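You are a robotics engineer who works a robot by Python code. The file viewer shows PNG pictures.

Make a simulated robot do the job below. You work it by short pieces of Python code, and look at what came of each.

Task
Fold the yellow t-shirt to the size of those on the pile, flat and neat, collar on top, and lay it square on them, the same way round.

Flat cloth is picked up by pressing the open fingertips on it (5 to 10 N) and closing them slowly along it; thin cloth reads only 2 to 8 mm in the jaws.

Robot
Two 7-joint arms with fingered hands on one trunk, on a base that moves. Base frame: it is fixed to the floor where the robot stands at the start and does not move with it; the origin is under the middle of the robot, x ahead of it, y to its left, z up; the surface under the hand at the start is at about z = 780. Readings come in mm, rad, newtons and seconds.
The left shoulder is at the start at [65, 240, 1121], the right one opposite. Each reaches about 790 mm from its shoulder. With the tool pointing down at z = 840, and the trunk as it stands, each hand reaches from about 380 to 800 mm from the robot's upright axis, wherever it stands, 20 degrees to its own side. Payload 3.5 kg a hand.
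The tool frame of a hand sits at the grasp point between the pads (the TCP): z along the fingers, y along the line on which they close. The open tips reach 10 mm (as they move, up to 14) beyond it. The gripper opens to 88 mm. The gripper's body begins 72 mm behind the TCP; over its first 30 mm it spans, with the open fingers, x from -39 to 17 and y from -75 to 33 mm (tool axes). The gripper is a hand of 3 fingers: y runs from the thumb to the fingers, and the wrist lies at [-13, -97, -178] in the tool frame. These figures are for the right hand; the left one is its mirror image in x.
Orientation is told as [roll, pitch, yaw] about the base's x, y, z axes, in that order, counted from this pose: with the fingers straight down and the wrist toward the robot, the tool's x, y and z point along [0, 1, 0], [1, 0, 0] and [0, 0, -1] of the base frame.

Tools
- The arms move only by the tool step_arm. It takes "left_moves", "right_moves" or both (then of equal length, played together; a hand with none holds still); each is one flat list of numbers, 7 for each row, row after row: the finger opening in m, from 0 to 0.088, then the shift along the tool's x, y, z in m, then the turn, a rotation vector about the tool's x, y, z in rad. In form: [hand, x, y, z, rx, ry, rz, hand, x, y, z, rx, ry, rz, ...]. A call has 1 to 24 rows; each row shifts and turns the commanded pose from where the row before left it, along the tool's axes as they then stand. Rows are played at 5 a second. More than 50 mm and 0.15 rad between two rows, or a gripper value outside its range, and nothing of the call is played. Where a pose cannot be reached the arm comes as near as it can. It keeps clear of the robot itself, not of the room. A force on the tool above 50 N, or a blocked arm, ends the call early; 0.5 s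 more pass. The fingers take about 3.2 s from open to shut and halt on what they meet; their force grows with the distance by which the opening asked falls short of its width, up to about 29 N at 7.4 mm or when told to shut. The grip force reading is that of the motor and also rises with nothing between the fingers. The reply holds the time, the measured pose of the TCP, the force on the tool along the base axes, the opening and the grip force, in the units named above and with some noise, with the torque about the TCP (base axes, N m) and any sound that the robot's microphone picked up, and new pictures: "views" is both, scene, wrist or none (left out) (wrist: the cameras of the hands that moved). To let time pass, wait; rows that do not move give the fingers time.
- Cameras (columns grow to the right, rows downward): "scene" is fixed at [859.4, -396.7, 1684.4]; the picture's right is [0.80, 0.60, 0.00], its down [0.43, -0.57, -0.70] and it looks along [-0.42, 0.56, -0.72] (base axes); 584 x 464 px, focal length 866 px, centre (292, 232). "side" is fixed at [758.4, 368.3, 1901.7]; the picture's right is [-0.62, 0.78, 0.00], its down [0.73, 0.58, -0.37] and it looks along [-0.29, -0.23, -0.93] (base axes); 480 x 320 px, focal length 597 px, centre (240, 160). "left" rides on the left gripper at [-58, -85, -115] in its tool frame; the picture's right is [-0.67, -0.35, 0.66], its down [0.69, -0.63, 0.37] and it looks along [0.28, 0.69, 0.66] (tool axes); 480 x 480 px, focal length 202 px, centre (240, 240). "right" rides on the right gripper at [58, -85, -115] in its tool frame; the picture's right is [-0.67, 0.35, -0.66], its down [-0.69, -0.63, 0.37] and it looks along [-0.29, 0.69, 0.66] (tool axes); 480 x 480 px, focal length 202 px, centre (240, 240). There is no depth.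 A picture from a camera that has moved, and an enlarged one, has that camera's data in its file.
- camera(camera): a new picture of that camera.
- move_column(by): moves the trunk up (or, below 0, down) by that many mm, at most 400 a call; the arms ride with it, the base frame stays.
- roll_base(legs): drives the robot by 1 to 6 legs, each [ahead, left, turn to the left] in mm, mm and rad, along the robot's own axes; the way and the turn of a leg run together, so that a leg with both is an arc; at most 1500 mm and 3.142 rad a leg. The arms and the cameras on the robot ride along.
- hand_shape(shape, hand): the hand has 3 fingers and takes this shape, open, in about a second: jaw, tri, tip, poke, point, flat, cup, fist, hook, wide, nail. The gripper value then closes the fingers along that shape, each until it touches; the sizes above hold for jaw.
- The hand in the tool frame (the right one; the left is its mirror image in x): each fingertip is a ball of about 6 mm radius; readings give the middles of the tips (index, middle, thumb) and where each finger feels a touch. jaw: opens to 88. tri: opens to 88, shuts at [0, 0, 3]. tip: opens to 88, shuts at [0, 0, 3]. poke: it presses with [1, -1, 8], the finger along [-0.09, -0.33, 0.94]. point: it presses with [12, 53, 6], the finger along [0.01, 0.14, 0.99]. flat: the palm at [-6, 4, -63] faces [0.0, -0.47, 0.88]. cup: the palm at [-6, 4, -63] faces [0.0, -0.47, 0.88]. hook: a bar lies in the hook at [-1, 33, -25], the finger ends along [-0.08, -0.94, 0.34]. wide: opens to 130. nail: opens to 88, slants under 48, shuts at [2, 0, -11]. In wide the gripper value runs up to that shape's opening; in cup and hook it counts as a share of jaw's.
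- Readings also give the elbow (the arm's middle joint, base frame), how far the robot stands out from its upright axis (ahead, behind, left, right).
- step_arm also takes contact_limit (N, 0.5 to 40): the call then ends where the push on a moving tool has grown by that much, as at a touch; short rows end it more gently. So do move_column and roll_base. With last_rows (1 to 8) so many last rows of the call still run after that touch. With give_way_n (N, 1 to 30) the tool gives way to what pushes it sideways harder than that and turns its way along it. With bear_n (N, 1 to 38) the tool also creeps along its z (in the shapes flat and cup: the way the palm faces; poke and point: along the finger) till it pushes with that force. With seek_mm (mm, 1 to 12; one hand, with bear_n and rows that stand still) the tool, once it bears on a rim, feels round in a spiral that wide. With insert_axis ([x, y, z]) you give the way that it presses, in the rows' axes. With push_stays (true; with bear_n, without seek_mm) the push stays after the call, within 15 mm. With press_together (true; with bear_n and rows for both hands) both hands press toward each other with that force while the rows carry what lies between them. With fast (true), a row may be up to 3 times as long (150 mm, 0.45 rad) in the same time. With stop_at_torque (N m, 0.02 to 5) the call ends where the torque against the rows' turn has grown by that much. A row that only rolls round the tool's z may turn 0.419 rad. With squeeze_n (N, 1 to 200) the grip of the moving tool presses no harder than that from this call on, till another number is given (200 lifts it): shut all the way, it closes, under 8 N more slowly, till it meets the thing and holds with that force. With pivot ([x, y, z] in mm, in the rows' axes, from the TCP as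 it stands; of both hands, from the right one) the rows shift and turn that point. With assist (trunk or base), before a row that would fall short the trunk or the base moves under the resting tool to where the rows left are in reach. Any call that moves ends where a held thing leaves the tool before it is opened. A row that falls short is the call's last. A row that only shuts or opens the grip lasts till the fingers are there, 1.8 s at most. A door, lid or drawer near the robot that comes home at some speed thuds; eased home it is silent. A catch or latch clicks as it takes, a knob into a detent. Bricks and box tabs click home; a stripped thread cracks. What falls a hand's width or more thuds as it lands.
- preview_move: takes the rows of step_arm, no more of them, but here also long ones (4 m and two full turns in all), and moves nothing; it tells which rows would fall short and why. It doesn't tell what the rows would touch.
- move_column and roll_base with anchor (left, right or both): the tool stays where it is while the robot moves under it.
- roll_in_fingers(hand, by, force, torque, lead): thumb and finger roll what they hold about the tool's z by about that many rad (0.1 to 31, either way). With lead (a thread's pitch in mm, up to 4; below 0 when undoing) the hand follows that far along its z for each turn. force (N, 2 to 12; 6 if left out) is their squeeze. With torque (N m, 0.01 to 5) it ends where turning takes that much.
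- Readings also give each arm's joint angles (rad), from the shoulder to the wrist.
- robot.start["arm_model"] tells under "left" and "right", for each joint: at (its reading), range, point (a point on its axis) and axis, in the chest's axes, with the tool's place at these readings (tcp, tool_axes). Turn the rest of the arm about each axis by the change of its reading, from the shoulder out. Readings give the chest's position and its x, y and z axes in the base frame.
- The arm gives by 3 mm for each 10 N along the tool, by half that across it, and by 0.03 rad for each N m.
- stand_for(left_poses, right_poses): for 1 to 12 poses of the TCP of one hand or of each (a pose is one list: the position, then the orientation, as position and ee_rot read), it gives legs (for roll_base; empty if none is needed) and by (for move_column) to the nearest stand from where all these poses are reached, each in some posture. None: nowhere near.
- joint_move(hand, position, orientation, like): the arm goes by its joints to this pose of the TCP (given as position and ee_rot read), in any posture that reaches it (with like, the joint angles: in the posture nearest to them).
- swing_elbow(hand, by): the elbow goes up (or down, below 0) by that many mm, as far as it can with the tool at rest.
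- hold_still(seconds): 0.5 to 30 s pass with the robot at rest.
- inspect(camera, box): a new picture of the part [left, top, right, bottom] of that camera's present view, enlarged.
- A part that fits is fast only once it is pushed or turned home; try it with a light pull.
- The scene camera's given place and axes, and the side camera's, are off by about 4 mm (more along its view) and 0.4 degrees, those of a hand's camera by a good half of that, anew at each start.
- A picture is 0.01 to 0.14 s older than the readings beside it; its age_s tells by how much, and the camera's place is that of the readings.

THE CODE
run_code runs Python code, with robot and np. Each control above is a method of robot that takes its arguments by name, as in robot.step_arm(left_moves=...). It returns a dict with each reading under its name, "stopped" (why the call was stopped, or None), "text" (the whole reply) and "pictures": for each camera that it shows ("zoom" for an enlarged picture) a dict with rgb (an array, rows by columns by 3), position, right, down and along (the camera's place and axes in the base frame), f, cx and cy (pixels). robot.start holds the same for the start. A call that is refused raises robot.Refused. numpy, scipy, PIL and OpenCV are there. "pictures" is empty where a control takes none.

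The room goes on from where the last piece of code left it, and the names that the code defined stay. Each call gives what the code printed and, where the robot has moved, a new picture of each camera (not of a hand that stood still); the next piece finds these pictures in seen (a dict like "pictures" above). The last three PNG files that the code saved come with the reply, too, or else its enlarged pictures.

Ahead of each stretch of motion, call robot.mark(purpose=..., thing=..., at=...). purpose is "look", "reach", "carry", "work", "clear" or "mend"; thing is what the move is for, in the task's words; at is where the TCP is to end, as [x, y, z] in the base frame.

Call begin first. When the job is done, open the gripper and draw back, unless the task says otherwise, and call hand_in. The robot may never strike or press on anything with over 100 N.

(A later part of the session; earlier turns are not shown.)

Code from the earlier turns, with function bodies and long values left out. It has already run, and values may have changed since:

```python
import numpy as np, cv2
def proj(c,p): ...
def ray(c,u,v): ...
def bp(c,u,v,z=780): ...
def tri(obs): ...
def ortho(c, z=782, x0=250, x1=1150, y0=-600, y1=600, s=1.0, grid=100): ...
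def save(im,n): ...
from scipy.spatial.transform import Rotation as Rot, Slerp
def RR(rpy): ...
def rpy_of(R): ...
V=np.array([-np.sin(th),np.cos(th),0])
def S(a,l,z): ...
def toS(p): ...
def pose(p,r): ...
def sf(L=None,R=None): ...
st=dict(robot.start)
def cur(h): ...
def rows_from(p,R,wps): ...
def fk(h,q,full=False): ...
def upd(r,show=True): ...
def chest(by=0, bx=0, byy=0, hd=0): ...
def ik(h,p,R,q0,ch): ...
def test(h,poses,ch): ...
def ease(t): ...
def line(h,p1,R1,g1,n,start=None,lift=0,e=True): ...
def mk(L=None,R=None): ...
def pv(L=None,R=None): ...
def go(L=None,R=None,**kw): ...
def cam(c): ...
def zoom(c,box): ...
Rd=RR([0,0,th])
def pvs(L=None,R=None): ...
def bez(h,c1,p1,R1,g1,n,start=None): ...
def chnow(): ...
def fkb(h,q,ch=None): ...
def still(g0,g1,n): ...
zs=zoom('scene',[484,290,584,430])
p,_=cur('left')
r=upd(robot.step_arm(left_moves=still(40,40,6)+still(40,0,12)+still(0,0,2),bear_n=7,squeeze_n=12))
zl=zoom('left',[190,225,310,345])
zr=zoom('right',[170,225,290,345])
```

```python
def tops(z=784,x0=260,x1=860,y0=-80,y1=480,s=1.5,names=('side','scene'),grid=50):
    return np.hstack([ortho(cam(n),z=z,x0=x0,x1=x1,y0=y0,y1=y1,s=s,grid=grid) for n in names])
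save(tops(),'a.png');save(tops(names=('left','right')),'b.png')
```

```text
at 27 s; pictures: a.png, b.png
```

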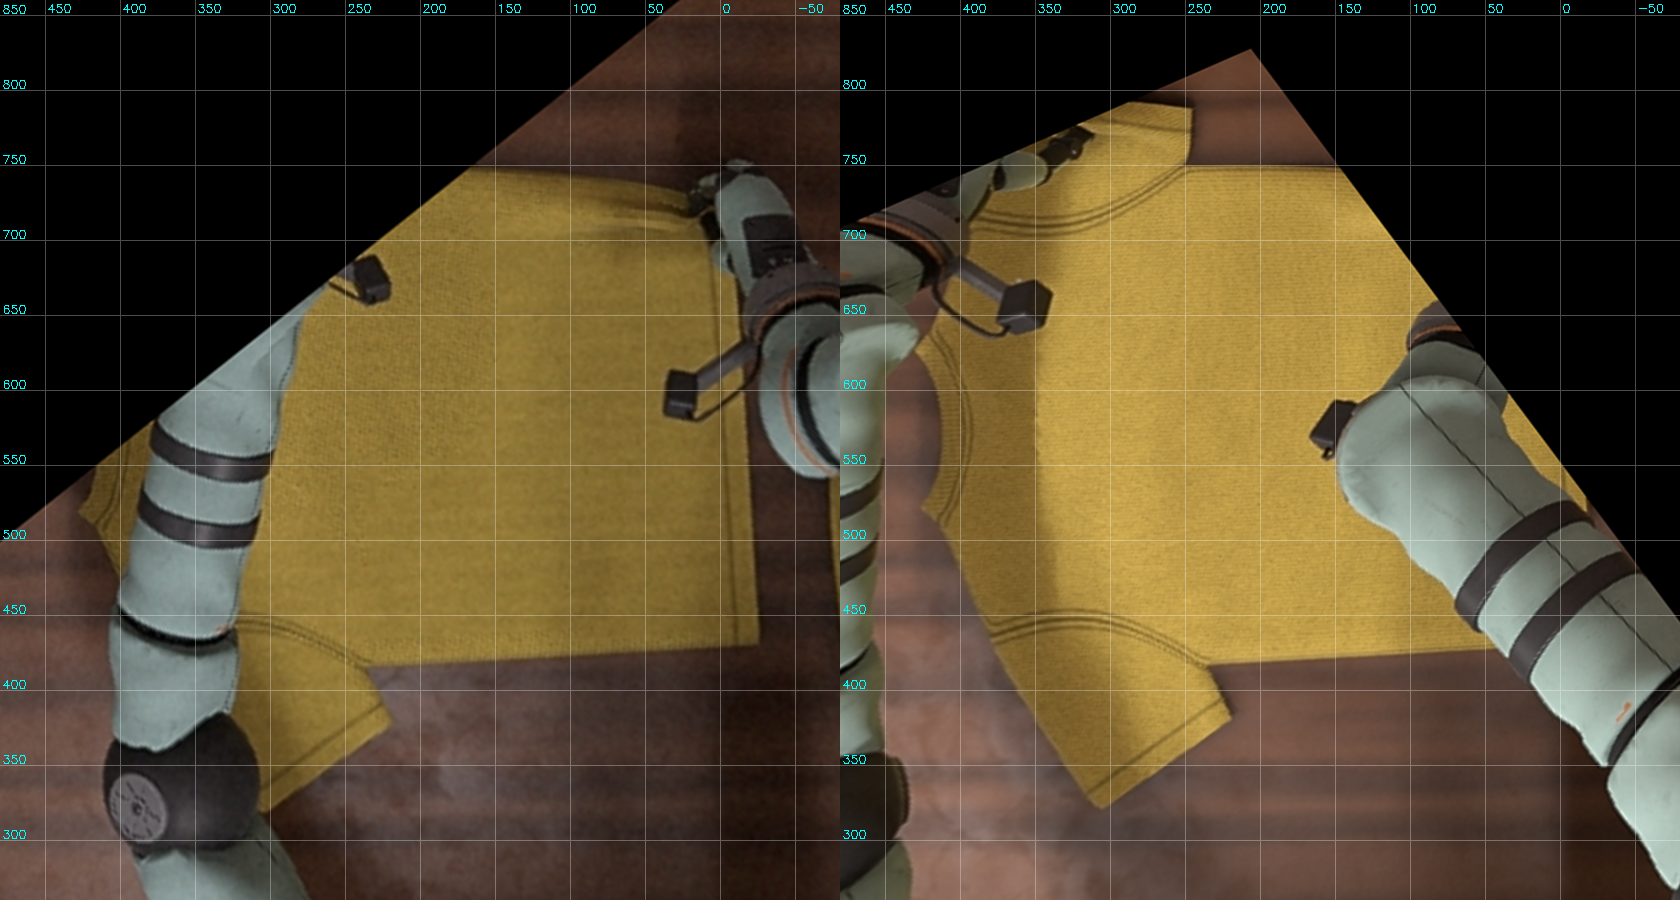

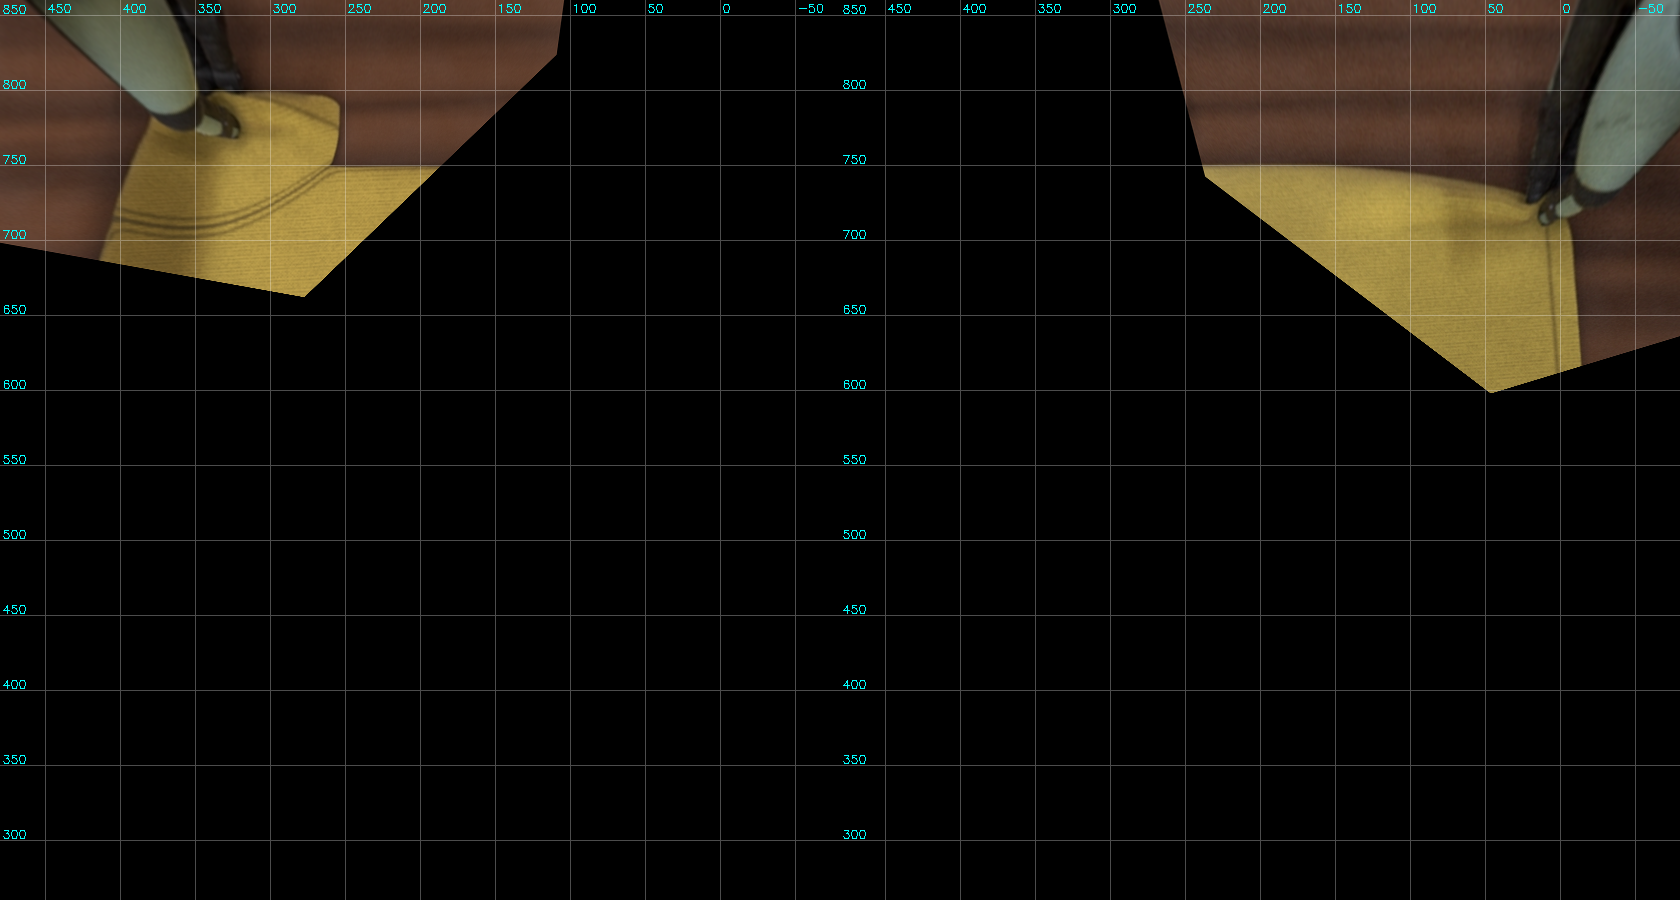

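```python
O=np.array([596.5,-15,0])
def arc(h,af,aend,zend,H,tilt,n,l_end=None):
    p,R_=cur(h);a0,l0=toS(p);o=[];l1=l0 if l_end is None else l_end
    for i in range(1,n+1):
        t=i/n;ph=np.pi*t;s=(1-np.cos(ph))/2
        o.append((S(a0+(aend-a0)*s,l0+(l1-l0)*s,p[2]+(zend-p[2])*s+H*np.sin(ph)),Rot.from_rotvec(V*tilt*ease(min(1,t*1.15))).as_matrix()@Rd,0))
    return o
print(toS(cur('left')[0]),toS(cur('right')[0]))
FL=arc('left',89,-14,806,85,-.5,22);FR=arc('right',89,58,803,32,-.5,22)
if pvs(FL,FR):
    robot.mark(purpose='work',thing='yellow t-shirt (fold the far side in)',at=list(FL[-1][0]))
    go(FL[:11],FR[:11])
    save(np.hstack([zoom('left',[120,150,420,450])['rgb'],zoom('right',[60,150,360,450])['rgb']]),'a.png')
```

```text
[198.02167262 324.73955283] [121.18814144  22.3610012 ]
every row is in reach
stopped None t 29.9
left [669.7, 314.6, 880.2] [0.002, -0.298, 0.061] F [0.4, -0.2, 1.3] gap 6.8 grip 12.2 elbow [298.0, 471.0, 927.0]
right [685.0, 12.5, 826.3] [0.007, -0.307, 0.054] F [0.1, 1.0, -3.2] gap 0.3 grip 12.0 elbow [425.0, -252.0, 1082.0]
at 30 s; pictures: scene, right, left, side, a.png
```

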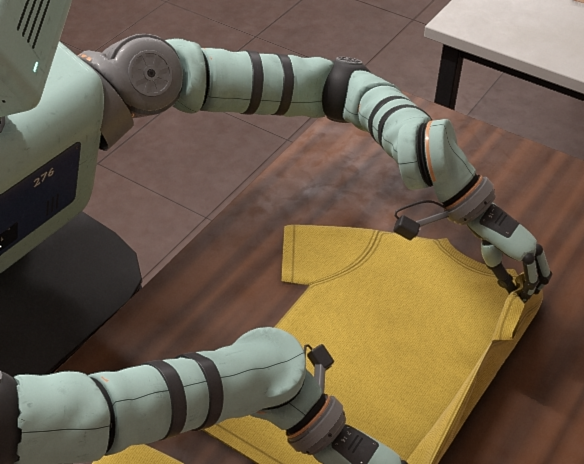

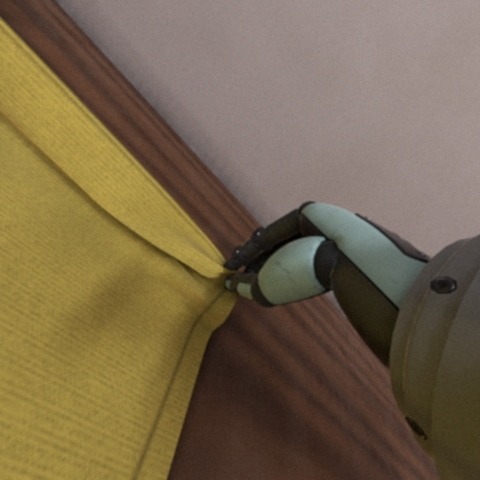

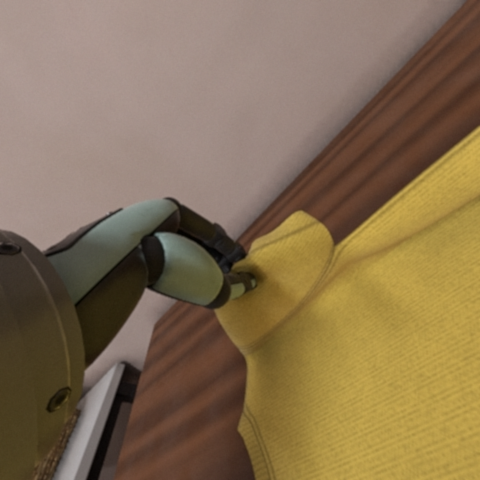

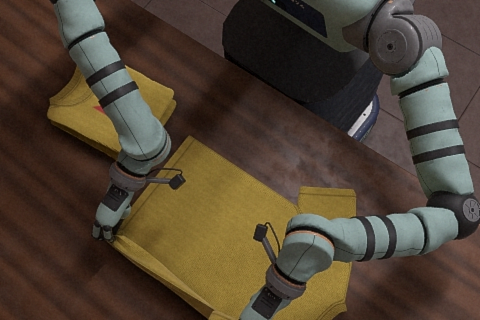

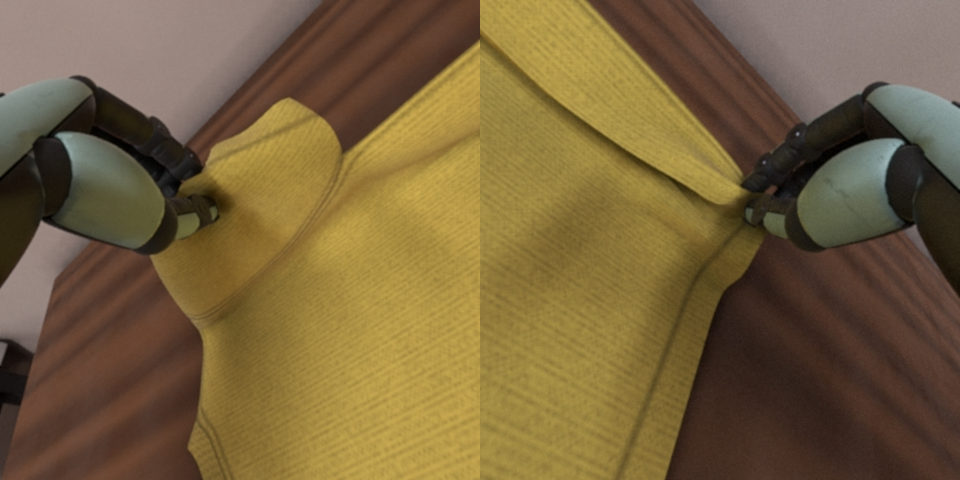

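```python
save(cv2.resize(zoom('scene',[380,250,584,464])['rgb'],None,fx=1.8,fy=1.8),'a.png')
save(cv2.resize(zoom('side',[80,190,290,320])['rgb'],None,fx=2.2,fy=2.2),'b.png')
save(cv2.resize(zoom('right',[0,20,300,360])['rgb'],None,fx=1.8,fy=1.8),'c.png')
```

```text
at 30 s; pictures: a.png, b.png, c.png
```

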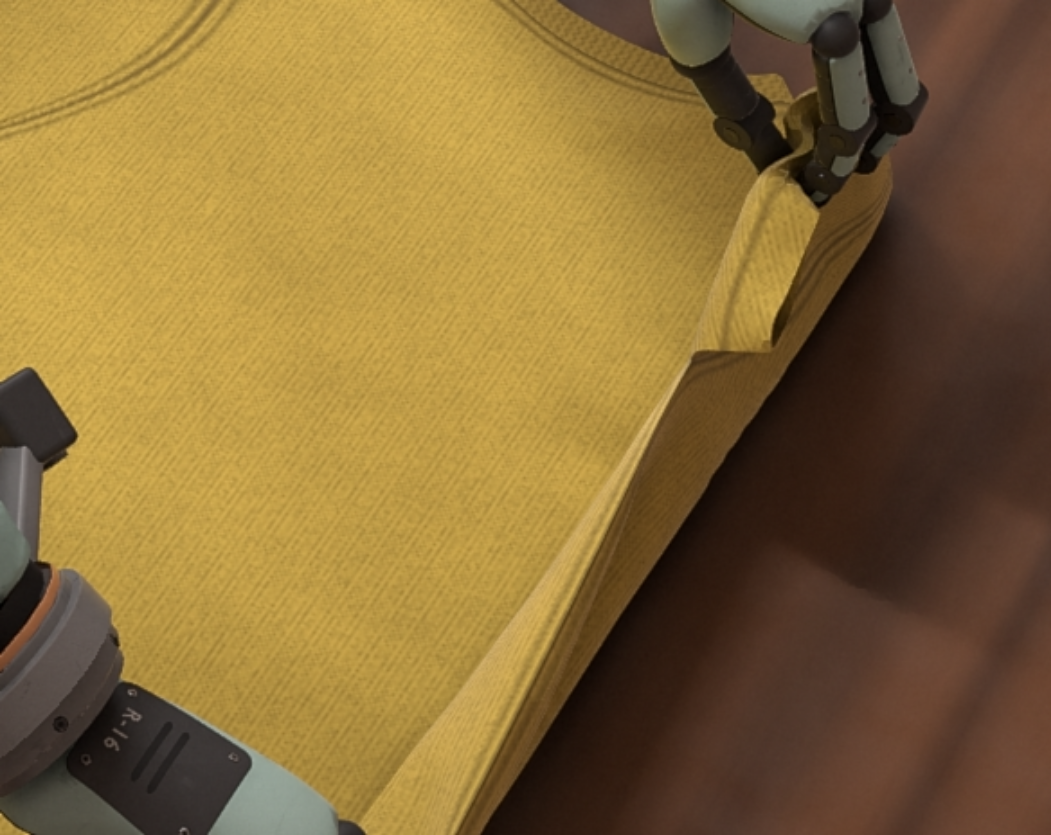

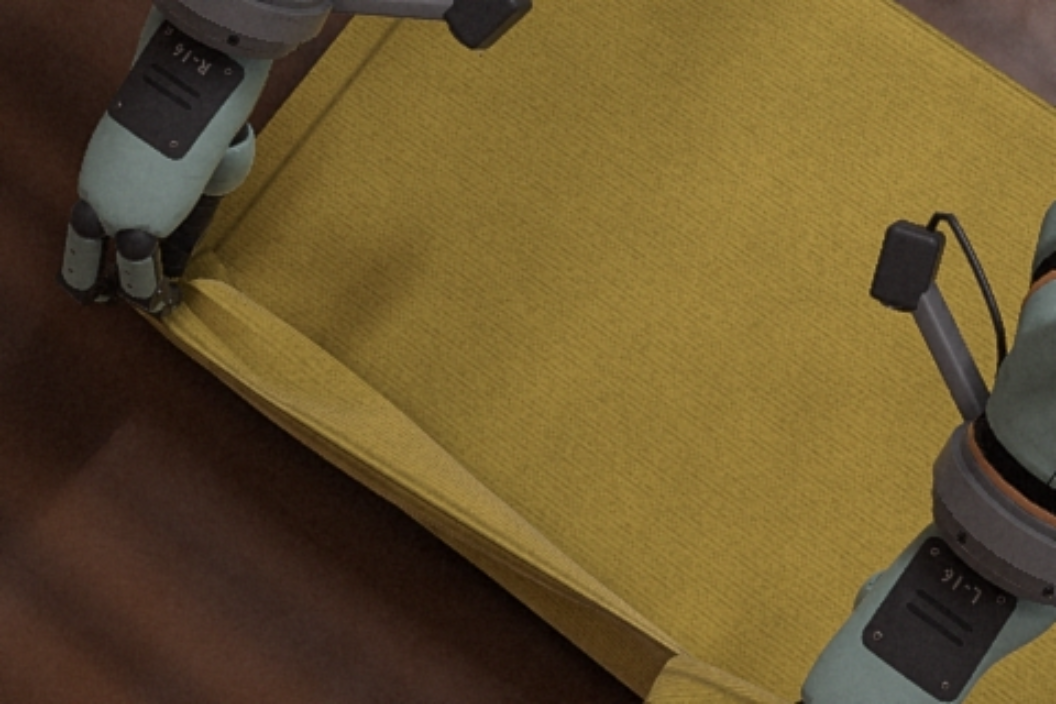

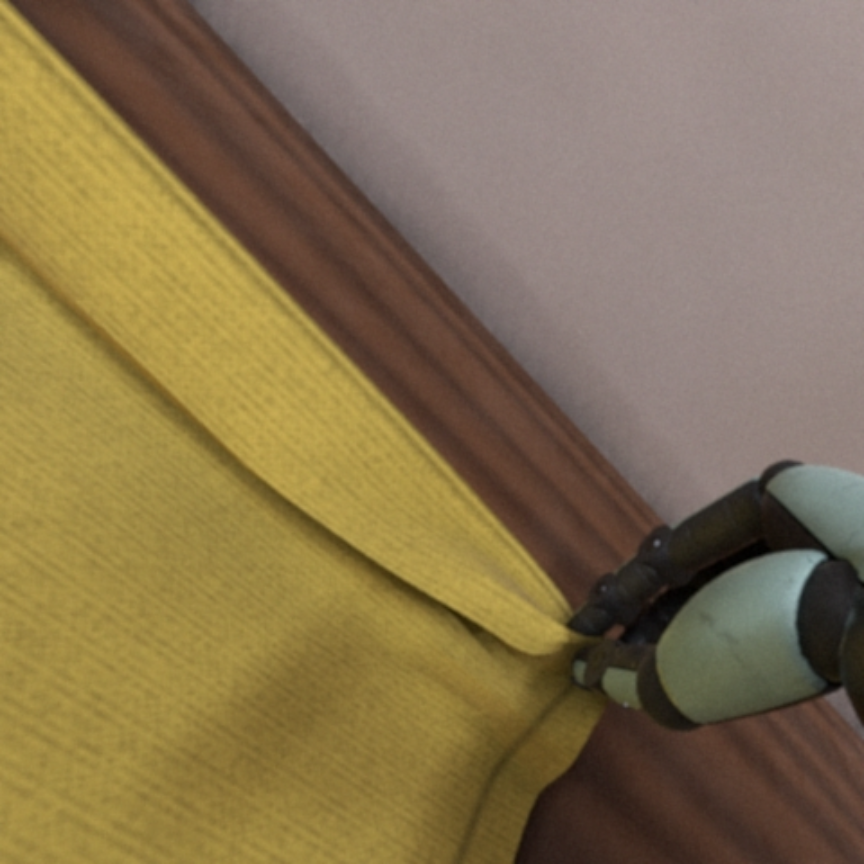

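```python
go(FL[11:],FR[11:])
save(tops(z=788,x0=300,x1=780),'a.png')
save(cv2.resize(zoom('scene',[300,230,584,464])['rgb'],None,fx=1.8,fy=1.8),'b.png')
save(cv2.resize(zoom('side',[90,160,330,320])['rgb'],None,fx=2.2,fy=2.2),'c.png')
```

```text
stopped None t 33.6
left [564.4, 309.2, 805.6] [0.002, -0.503, 0.056] F [0.3, 0.2, 3.0] gap 7.1 grip 11.6 elbow [183.0, 506.0, 878.0]
right [652.8, 9.7, 803.6] [-0.003, -0.49, 0.063] F [-0.1, 0.7, -0.9] gap 0.0 grip 12.2 elbow [400.0, -170.0, 1146.0]
at 34 s; pictures: scene, right, left, side, a.png, b.png, c.png
```

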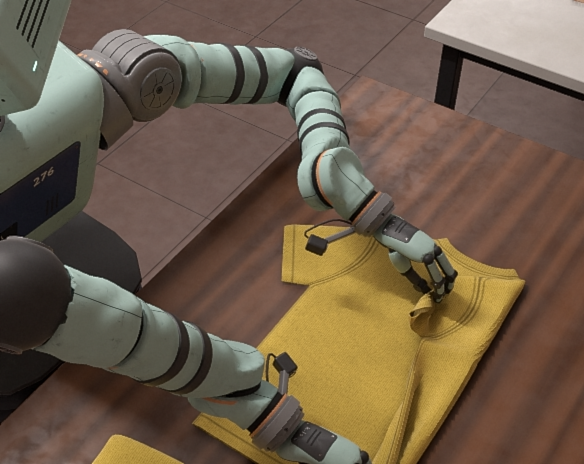

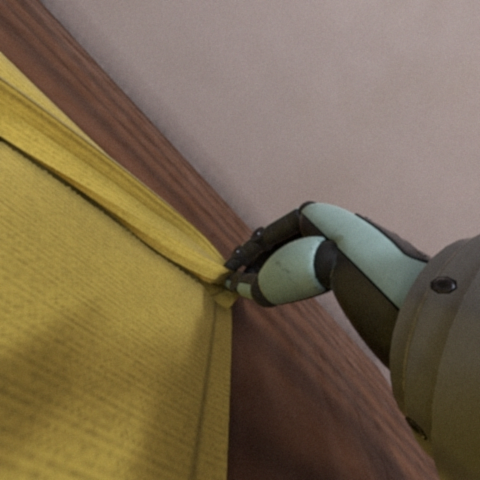

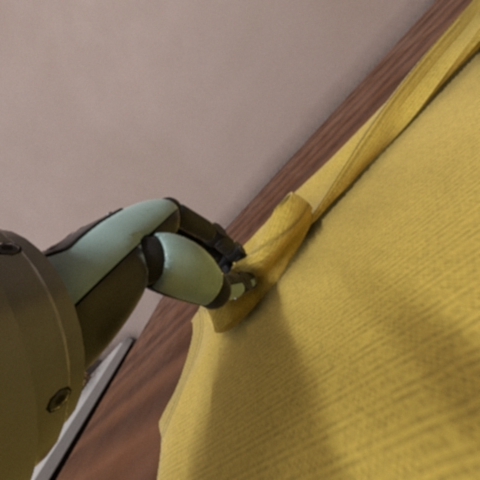

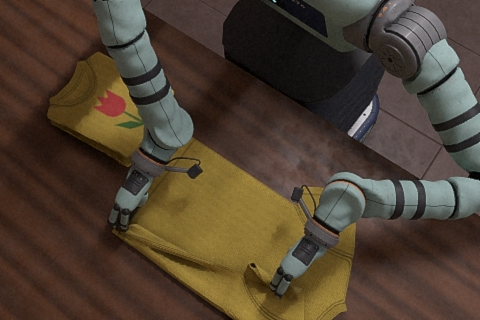

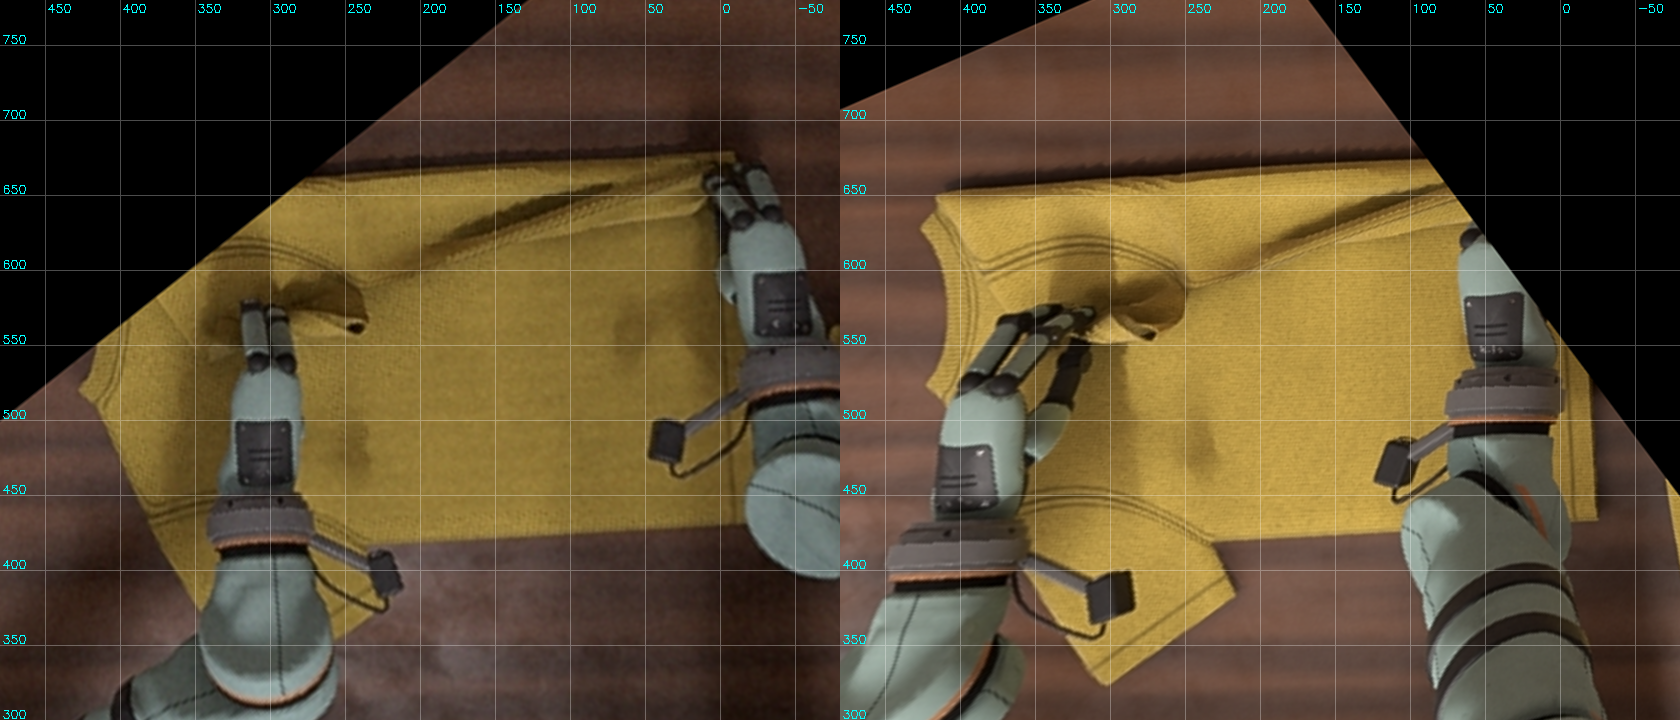

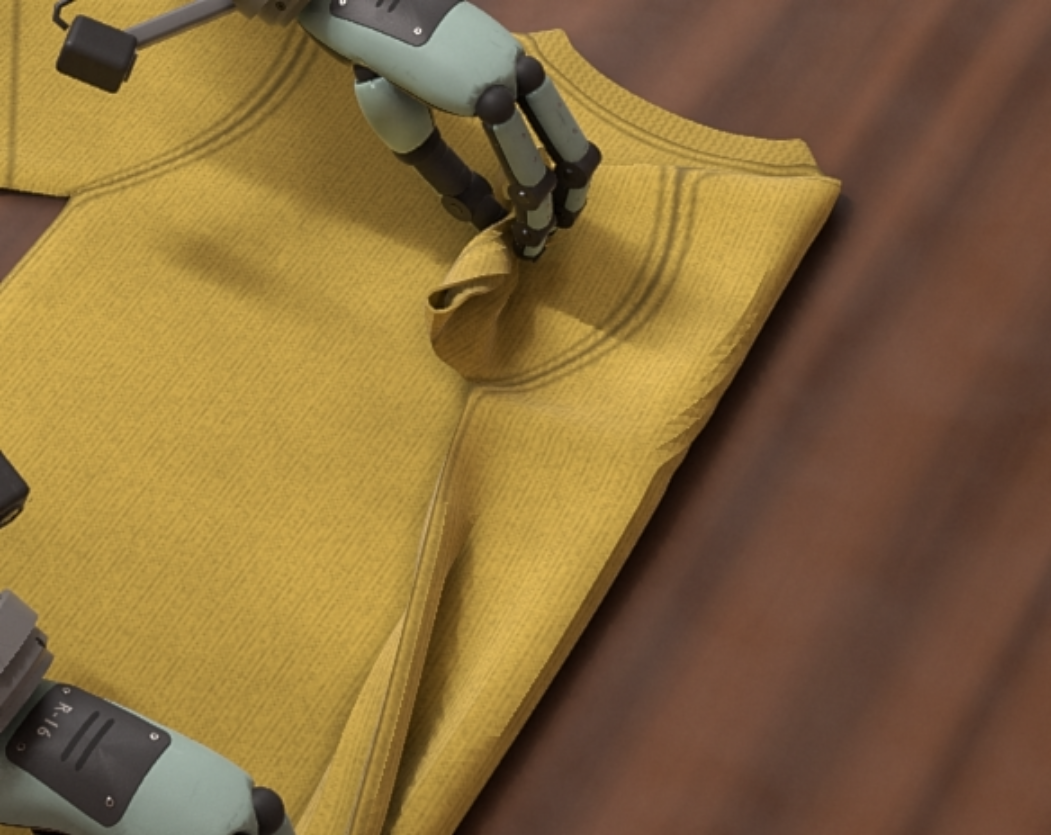

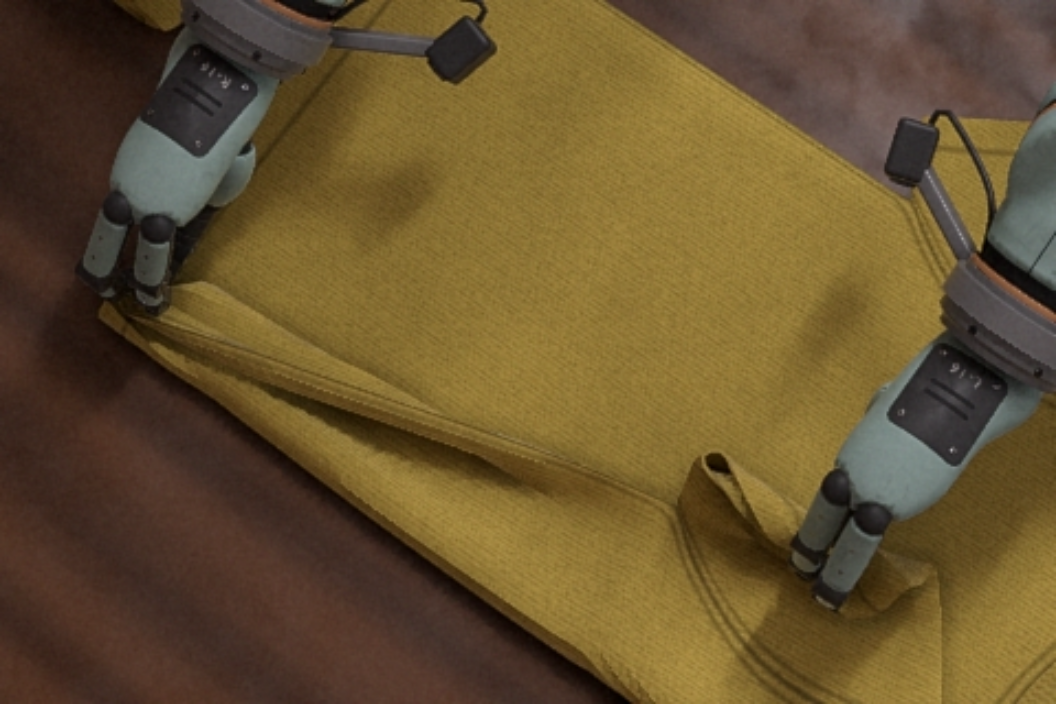

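```python
def tiltR(t,yaw=None,ax=None):
    return Rot.from_rotvec((V if ax is None else ax)*t).as_matrix()@(Rd if yaw is None else RR([0,0,yaw]))
def byF(F,R_,g,side=1): return (np.asarray(F)-R_@np.array([0,side*(g/2+6),3]),R_,g)
def curF(h):
    p,R_=cur(h);t=np.array(st[h+'_fingertips']);return p+R_@t[:2].mean(0)
def brush(h,a_end,zs,g0,tl=.25):
    F=curF(h);a0,l0=toS(F);o=[]
    N1=6
    for i in range(1,N1+1):
        t=i/N1;o.append(byF(S(a0+1*t,l0,F[2]+(zs-F[2])*ease(t)),tiltR(-.5+(.5+.1)*t),g0+(30-g0)*t))
    N2=8
    for i in range(1,N2+1):
        t=i/N2;o.append(byF(S(a0+1+(a_end-a0-1)*t,l0,zs-2*t),tiltR(.1+(tl-.1)*min(1,2*t)),min(44,30+5*i)))
    for dz,da in((8,-6),(24,-11),(44,-15)):
        o.append(byF(S(a_end+da,l0,zs+dz),tiltR(tl),44))
    return o
print(toS(curF('left')),curF('left'),toS(curF('right')),curF('right'))
L=brush('left',-80,797,10);R=brush('right',0,796,6)
if pvs(L,R):
    robot.mark(purpose='work',thing='yellow t-shirt (let go and brush the flap flat)',at=list(L[-1][0]))
    go(L,R)
    save(tops(z=788,x0=300,x1=780),'a.png')
    save(cv2.resize(zoom('scene',[300,230,584,464])['rgb'],None,fx=1.8,fy=1.8),'b.png')
    save(cv2.resize(zoom('side',[90,160,330,320])['rgb'],None,fx=2.2,fy=2.2),'c.png')
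```

```text
[ -4.41550877 327.45130746] [573.24239707 311.65415868 807.45583386] [63.93364575 19.39444166] [659.21120988   8.04256023 804.01747009]
every row is in reach
stopped None t 37.6
left [456.8, 304.5, 850.3] [-0.002, 0.25, 0.058] F [0.8, 1.2, 2.1] gap 42.2 grip 0.1 elbow [211.0, 526.0, 1023.0]
right [553.4, 2.4, 848.9] [0.0, 0.243, 0.054] F [-0.3, 1.5, -0.1] gap 42.5 grip 0.0 elbow [381.0, -232.0, 1194.0]
at 38 s; pictures: scene, right, left, side, a.png, b.png, c.png
```

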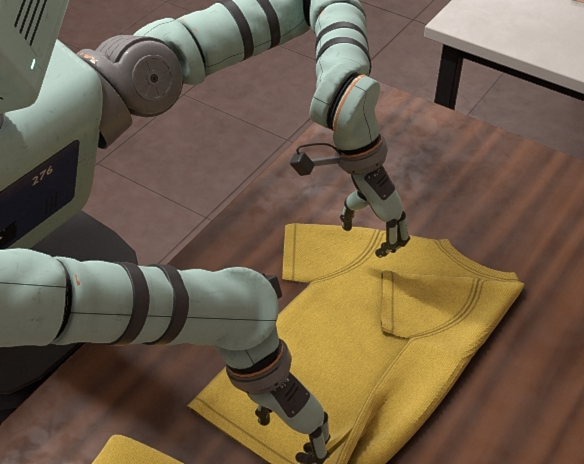

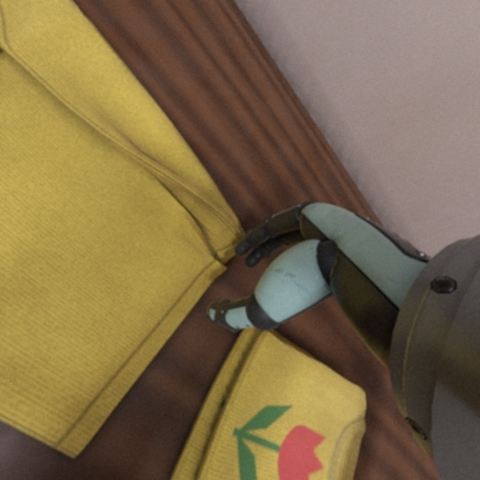

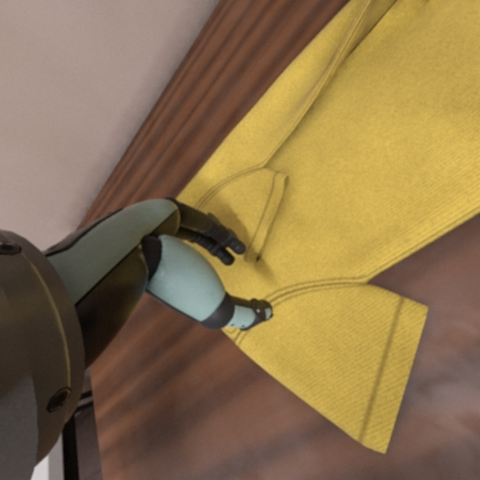

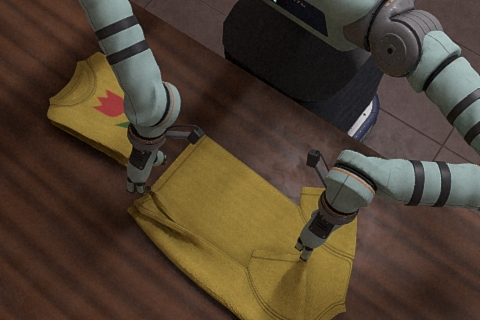

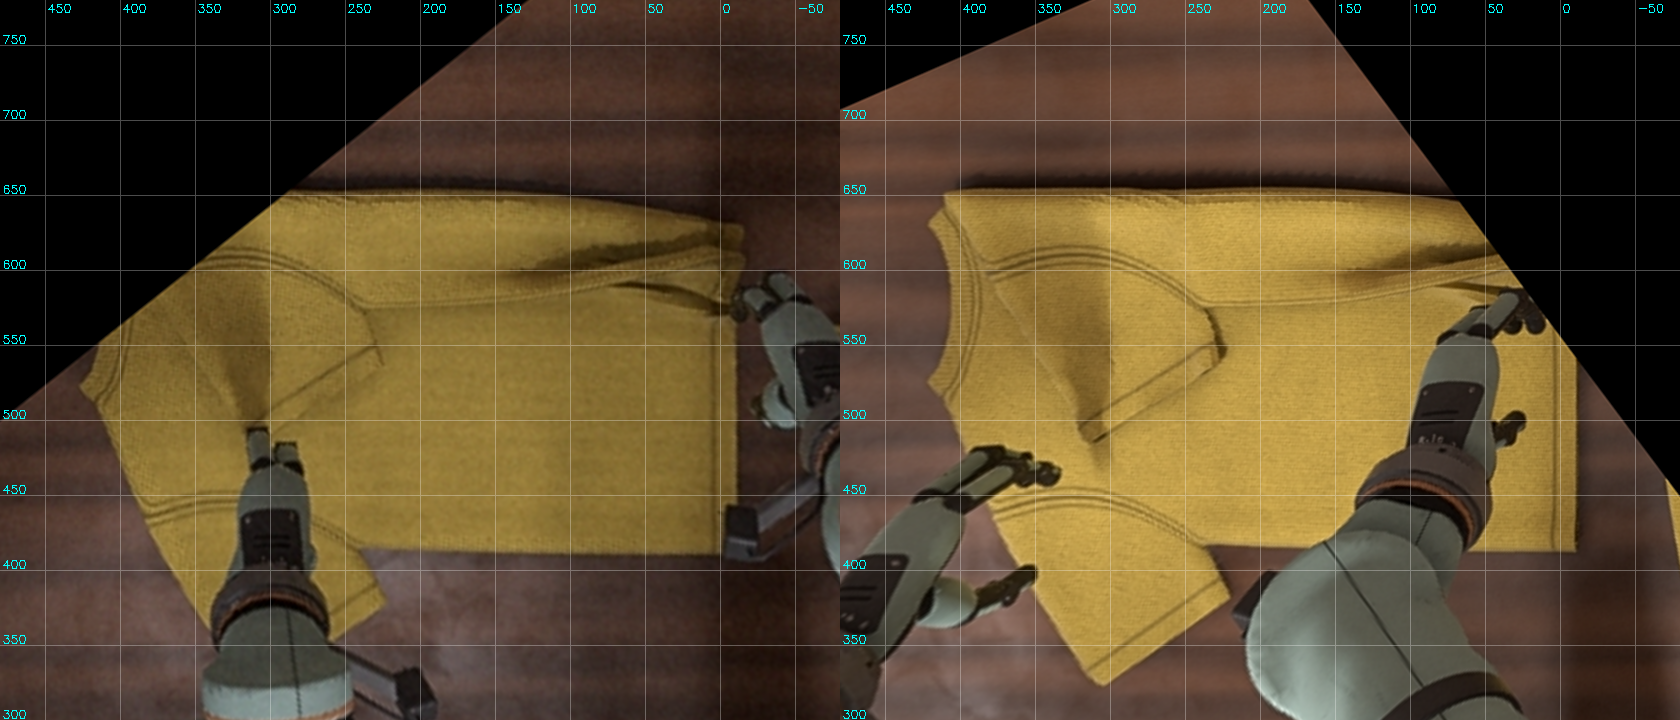

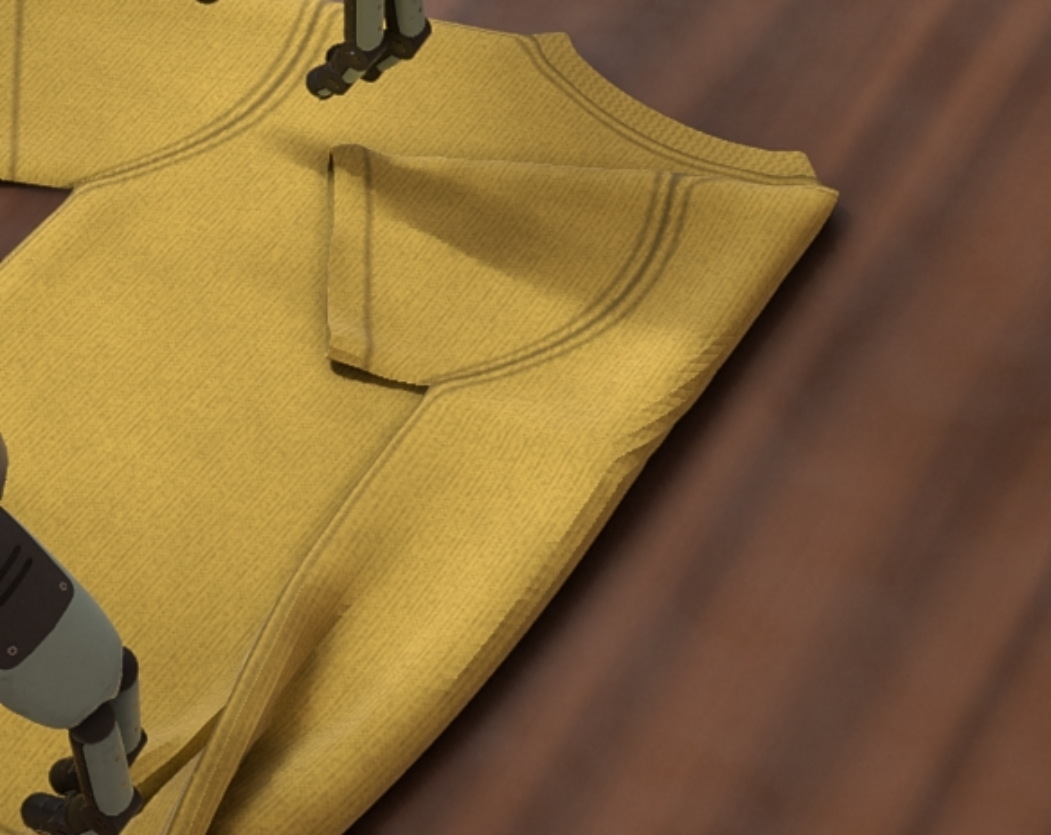

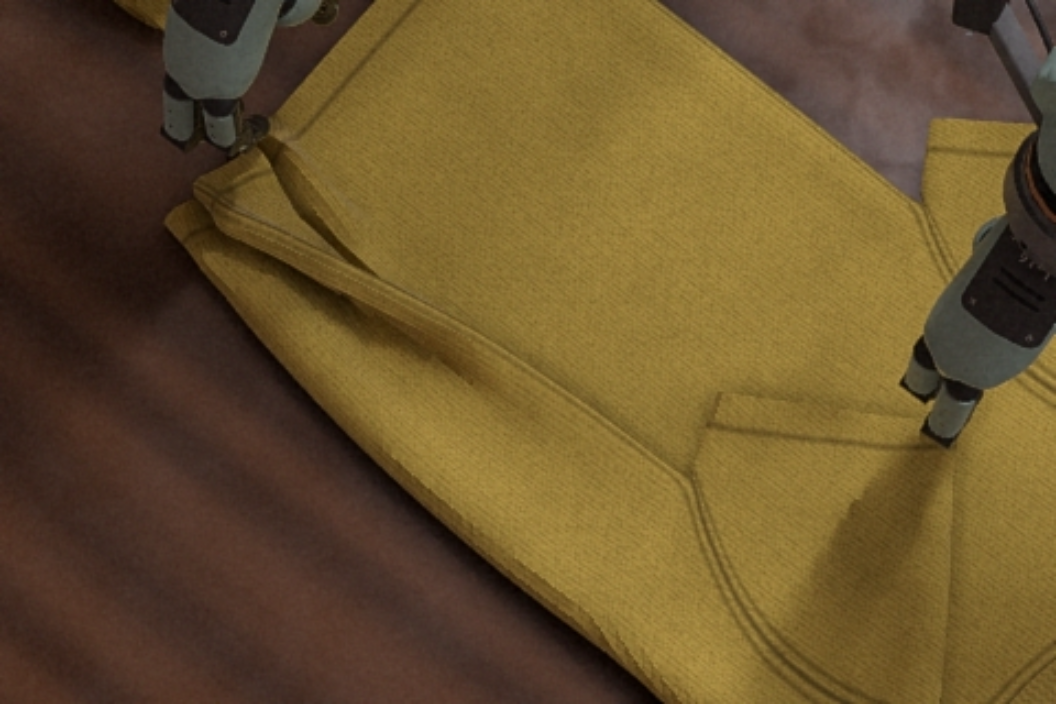

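```python
zr=zoom('right',[150,170,270,290]);save(cv2.resize(zr['rgb'],None,fx=2,fy=2,interpolation=cv2.INTER_CUBIC),'a.png')
zs=zoom('side',[110,175,200,255]);save(cv2.resize(np.clip(255*(zs['rgb']/255.)**.7,0,255).astype(np.uint8),None,fx=2.4,fy=2.4,interpolation=cv2.INTER_CUBIC),'b.png')
zl=zoom('left',[290,0,450,160]);zc=zoom('scene',[290,370,410,464])
save(np.hstack([zl['rgb'][:464],zc['rgb']]),'c.png')
```

```text
at 38 s; pictures: a.png, b.png, c.png
```

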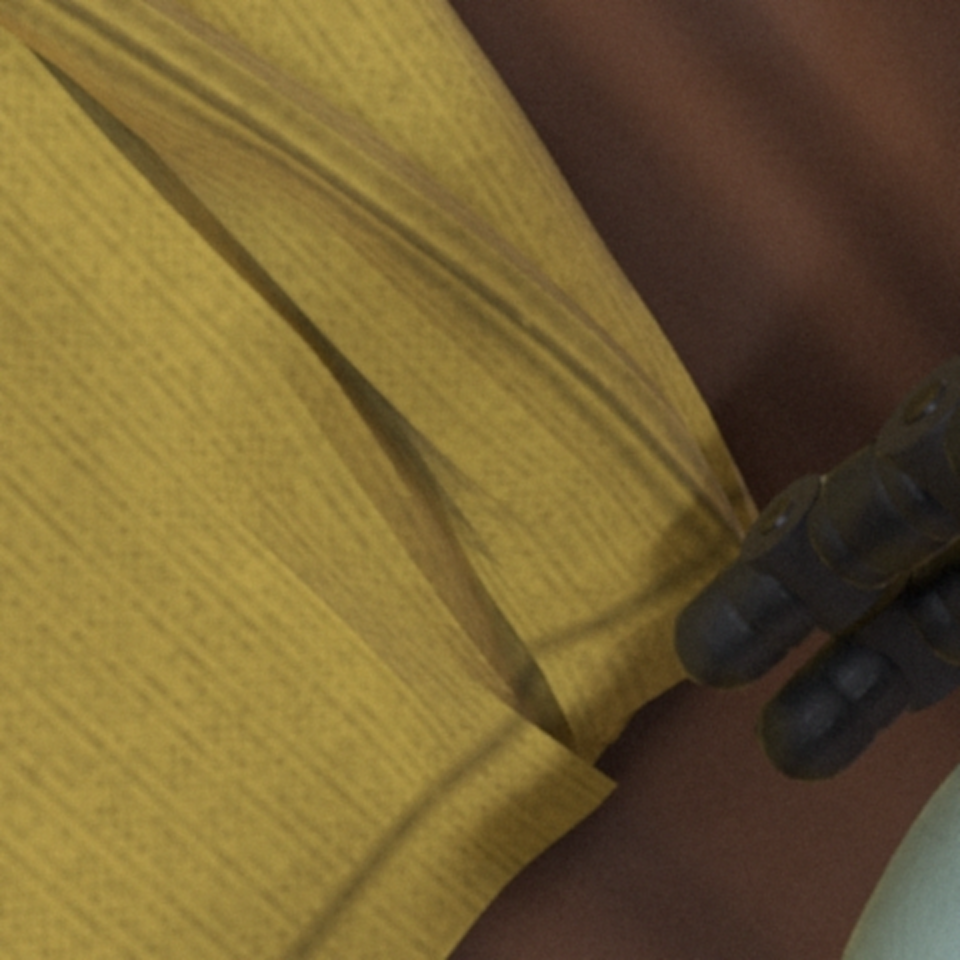

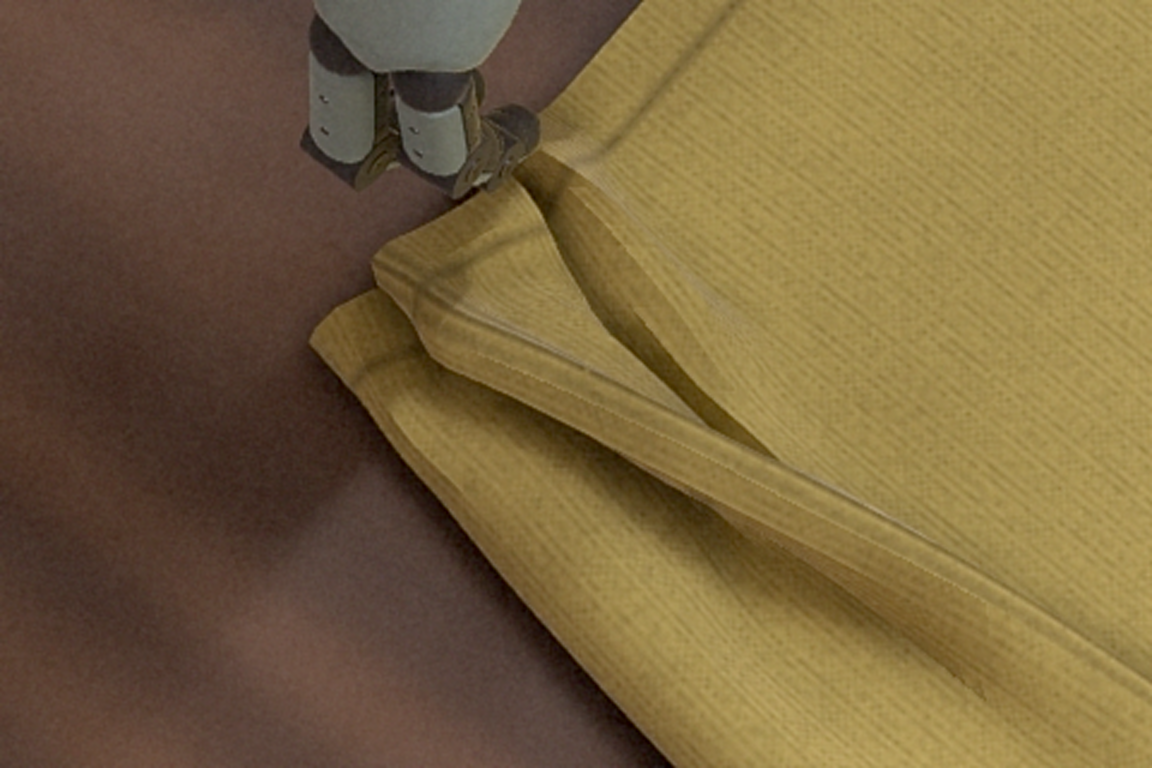

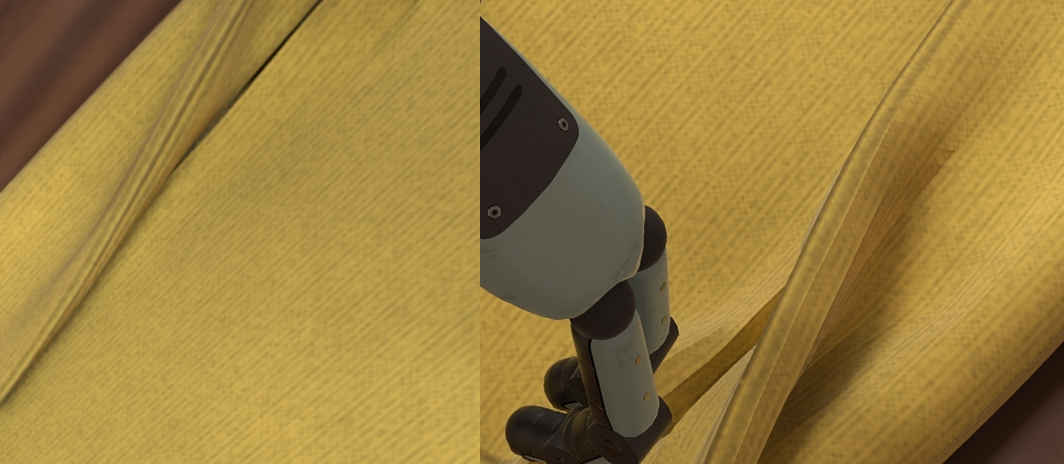

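```python
for k,(a,b) in {'seam x hemline':((425,297),(712,505)),'margin hemline near':((548,230),(530,648)),'ridge hemline':((583,172),(520,712)),'ridge meets':((775,460),(30,50))}.items():
    p,e=tri([(zs,a[0]/2.4,a[1]/2.4),(zr,b[0]/2,b[1]/2)]);print(k,np.round(p,1),e)
cs,cr_,cc=zoom('side',[110,175,260,275]),zoom('right',[90,90,290,290]),zoom('scene',[290,340,446,464])
for z,n in((790,'a.png'),(803,'b.png')):
    save(np.hstack([ortho(c,z=z,x0=530,x1=680,y0=-40,y1=140,s=3,grid=20) for c in (cs,cr_,cc)]),n)
```

```text
seam x hemline [610.8   7.2 811.4] [array([3.7, 2.7]), array([6.7, 4.9])]
margin hemline near [583.2  11.6 799.1] [array([1.5, 0.9]), array([2.7, 1.8])]
ridge hemline [571.3  11.  809. ] [array([-0.3, -0.4]), array([-1. , -0.6])]
ridge meets [587.4  91.2 816.4] [array([22.8,  1.1]), array([52.6, 13.7])]
at 38 s; pictures: a.png, b.png
```

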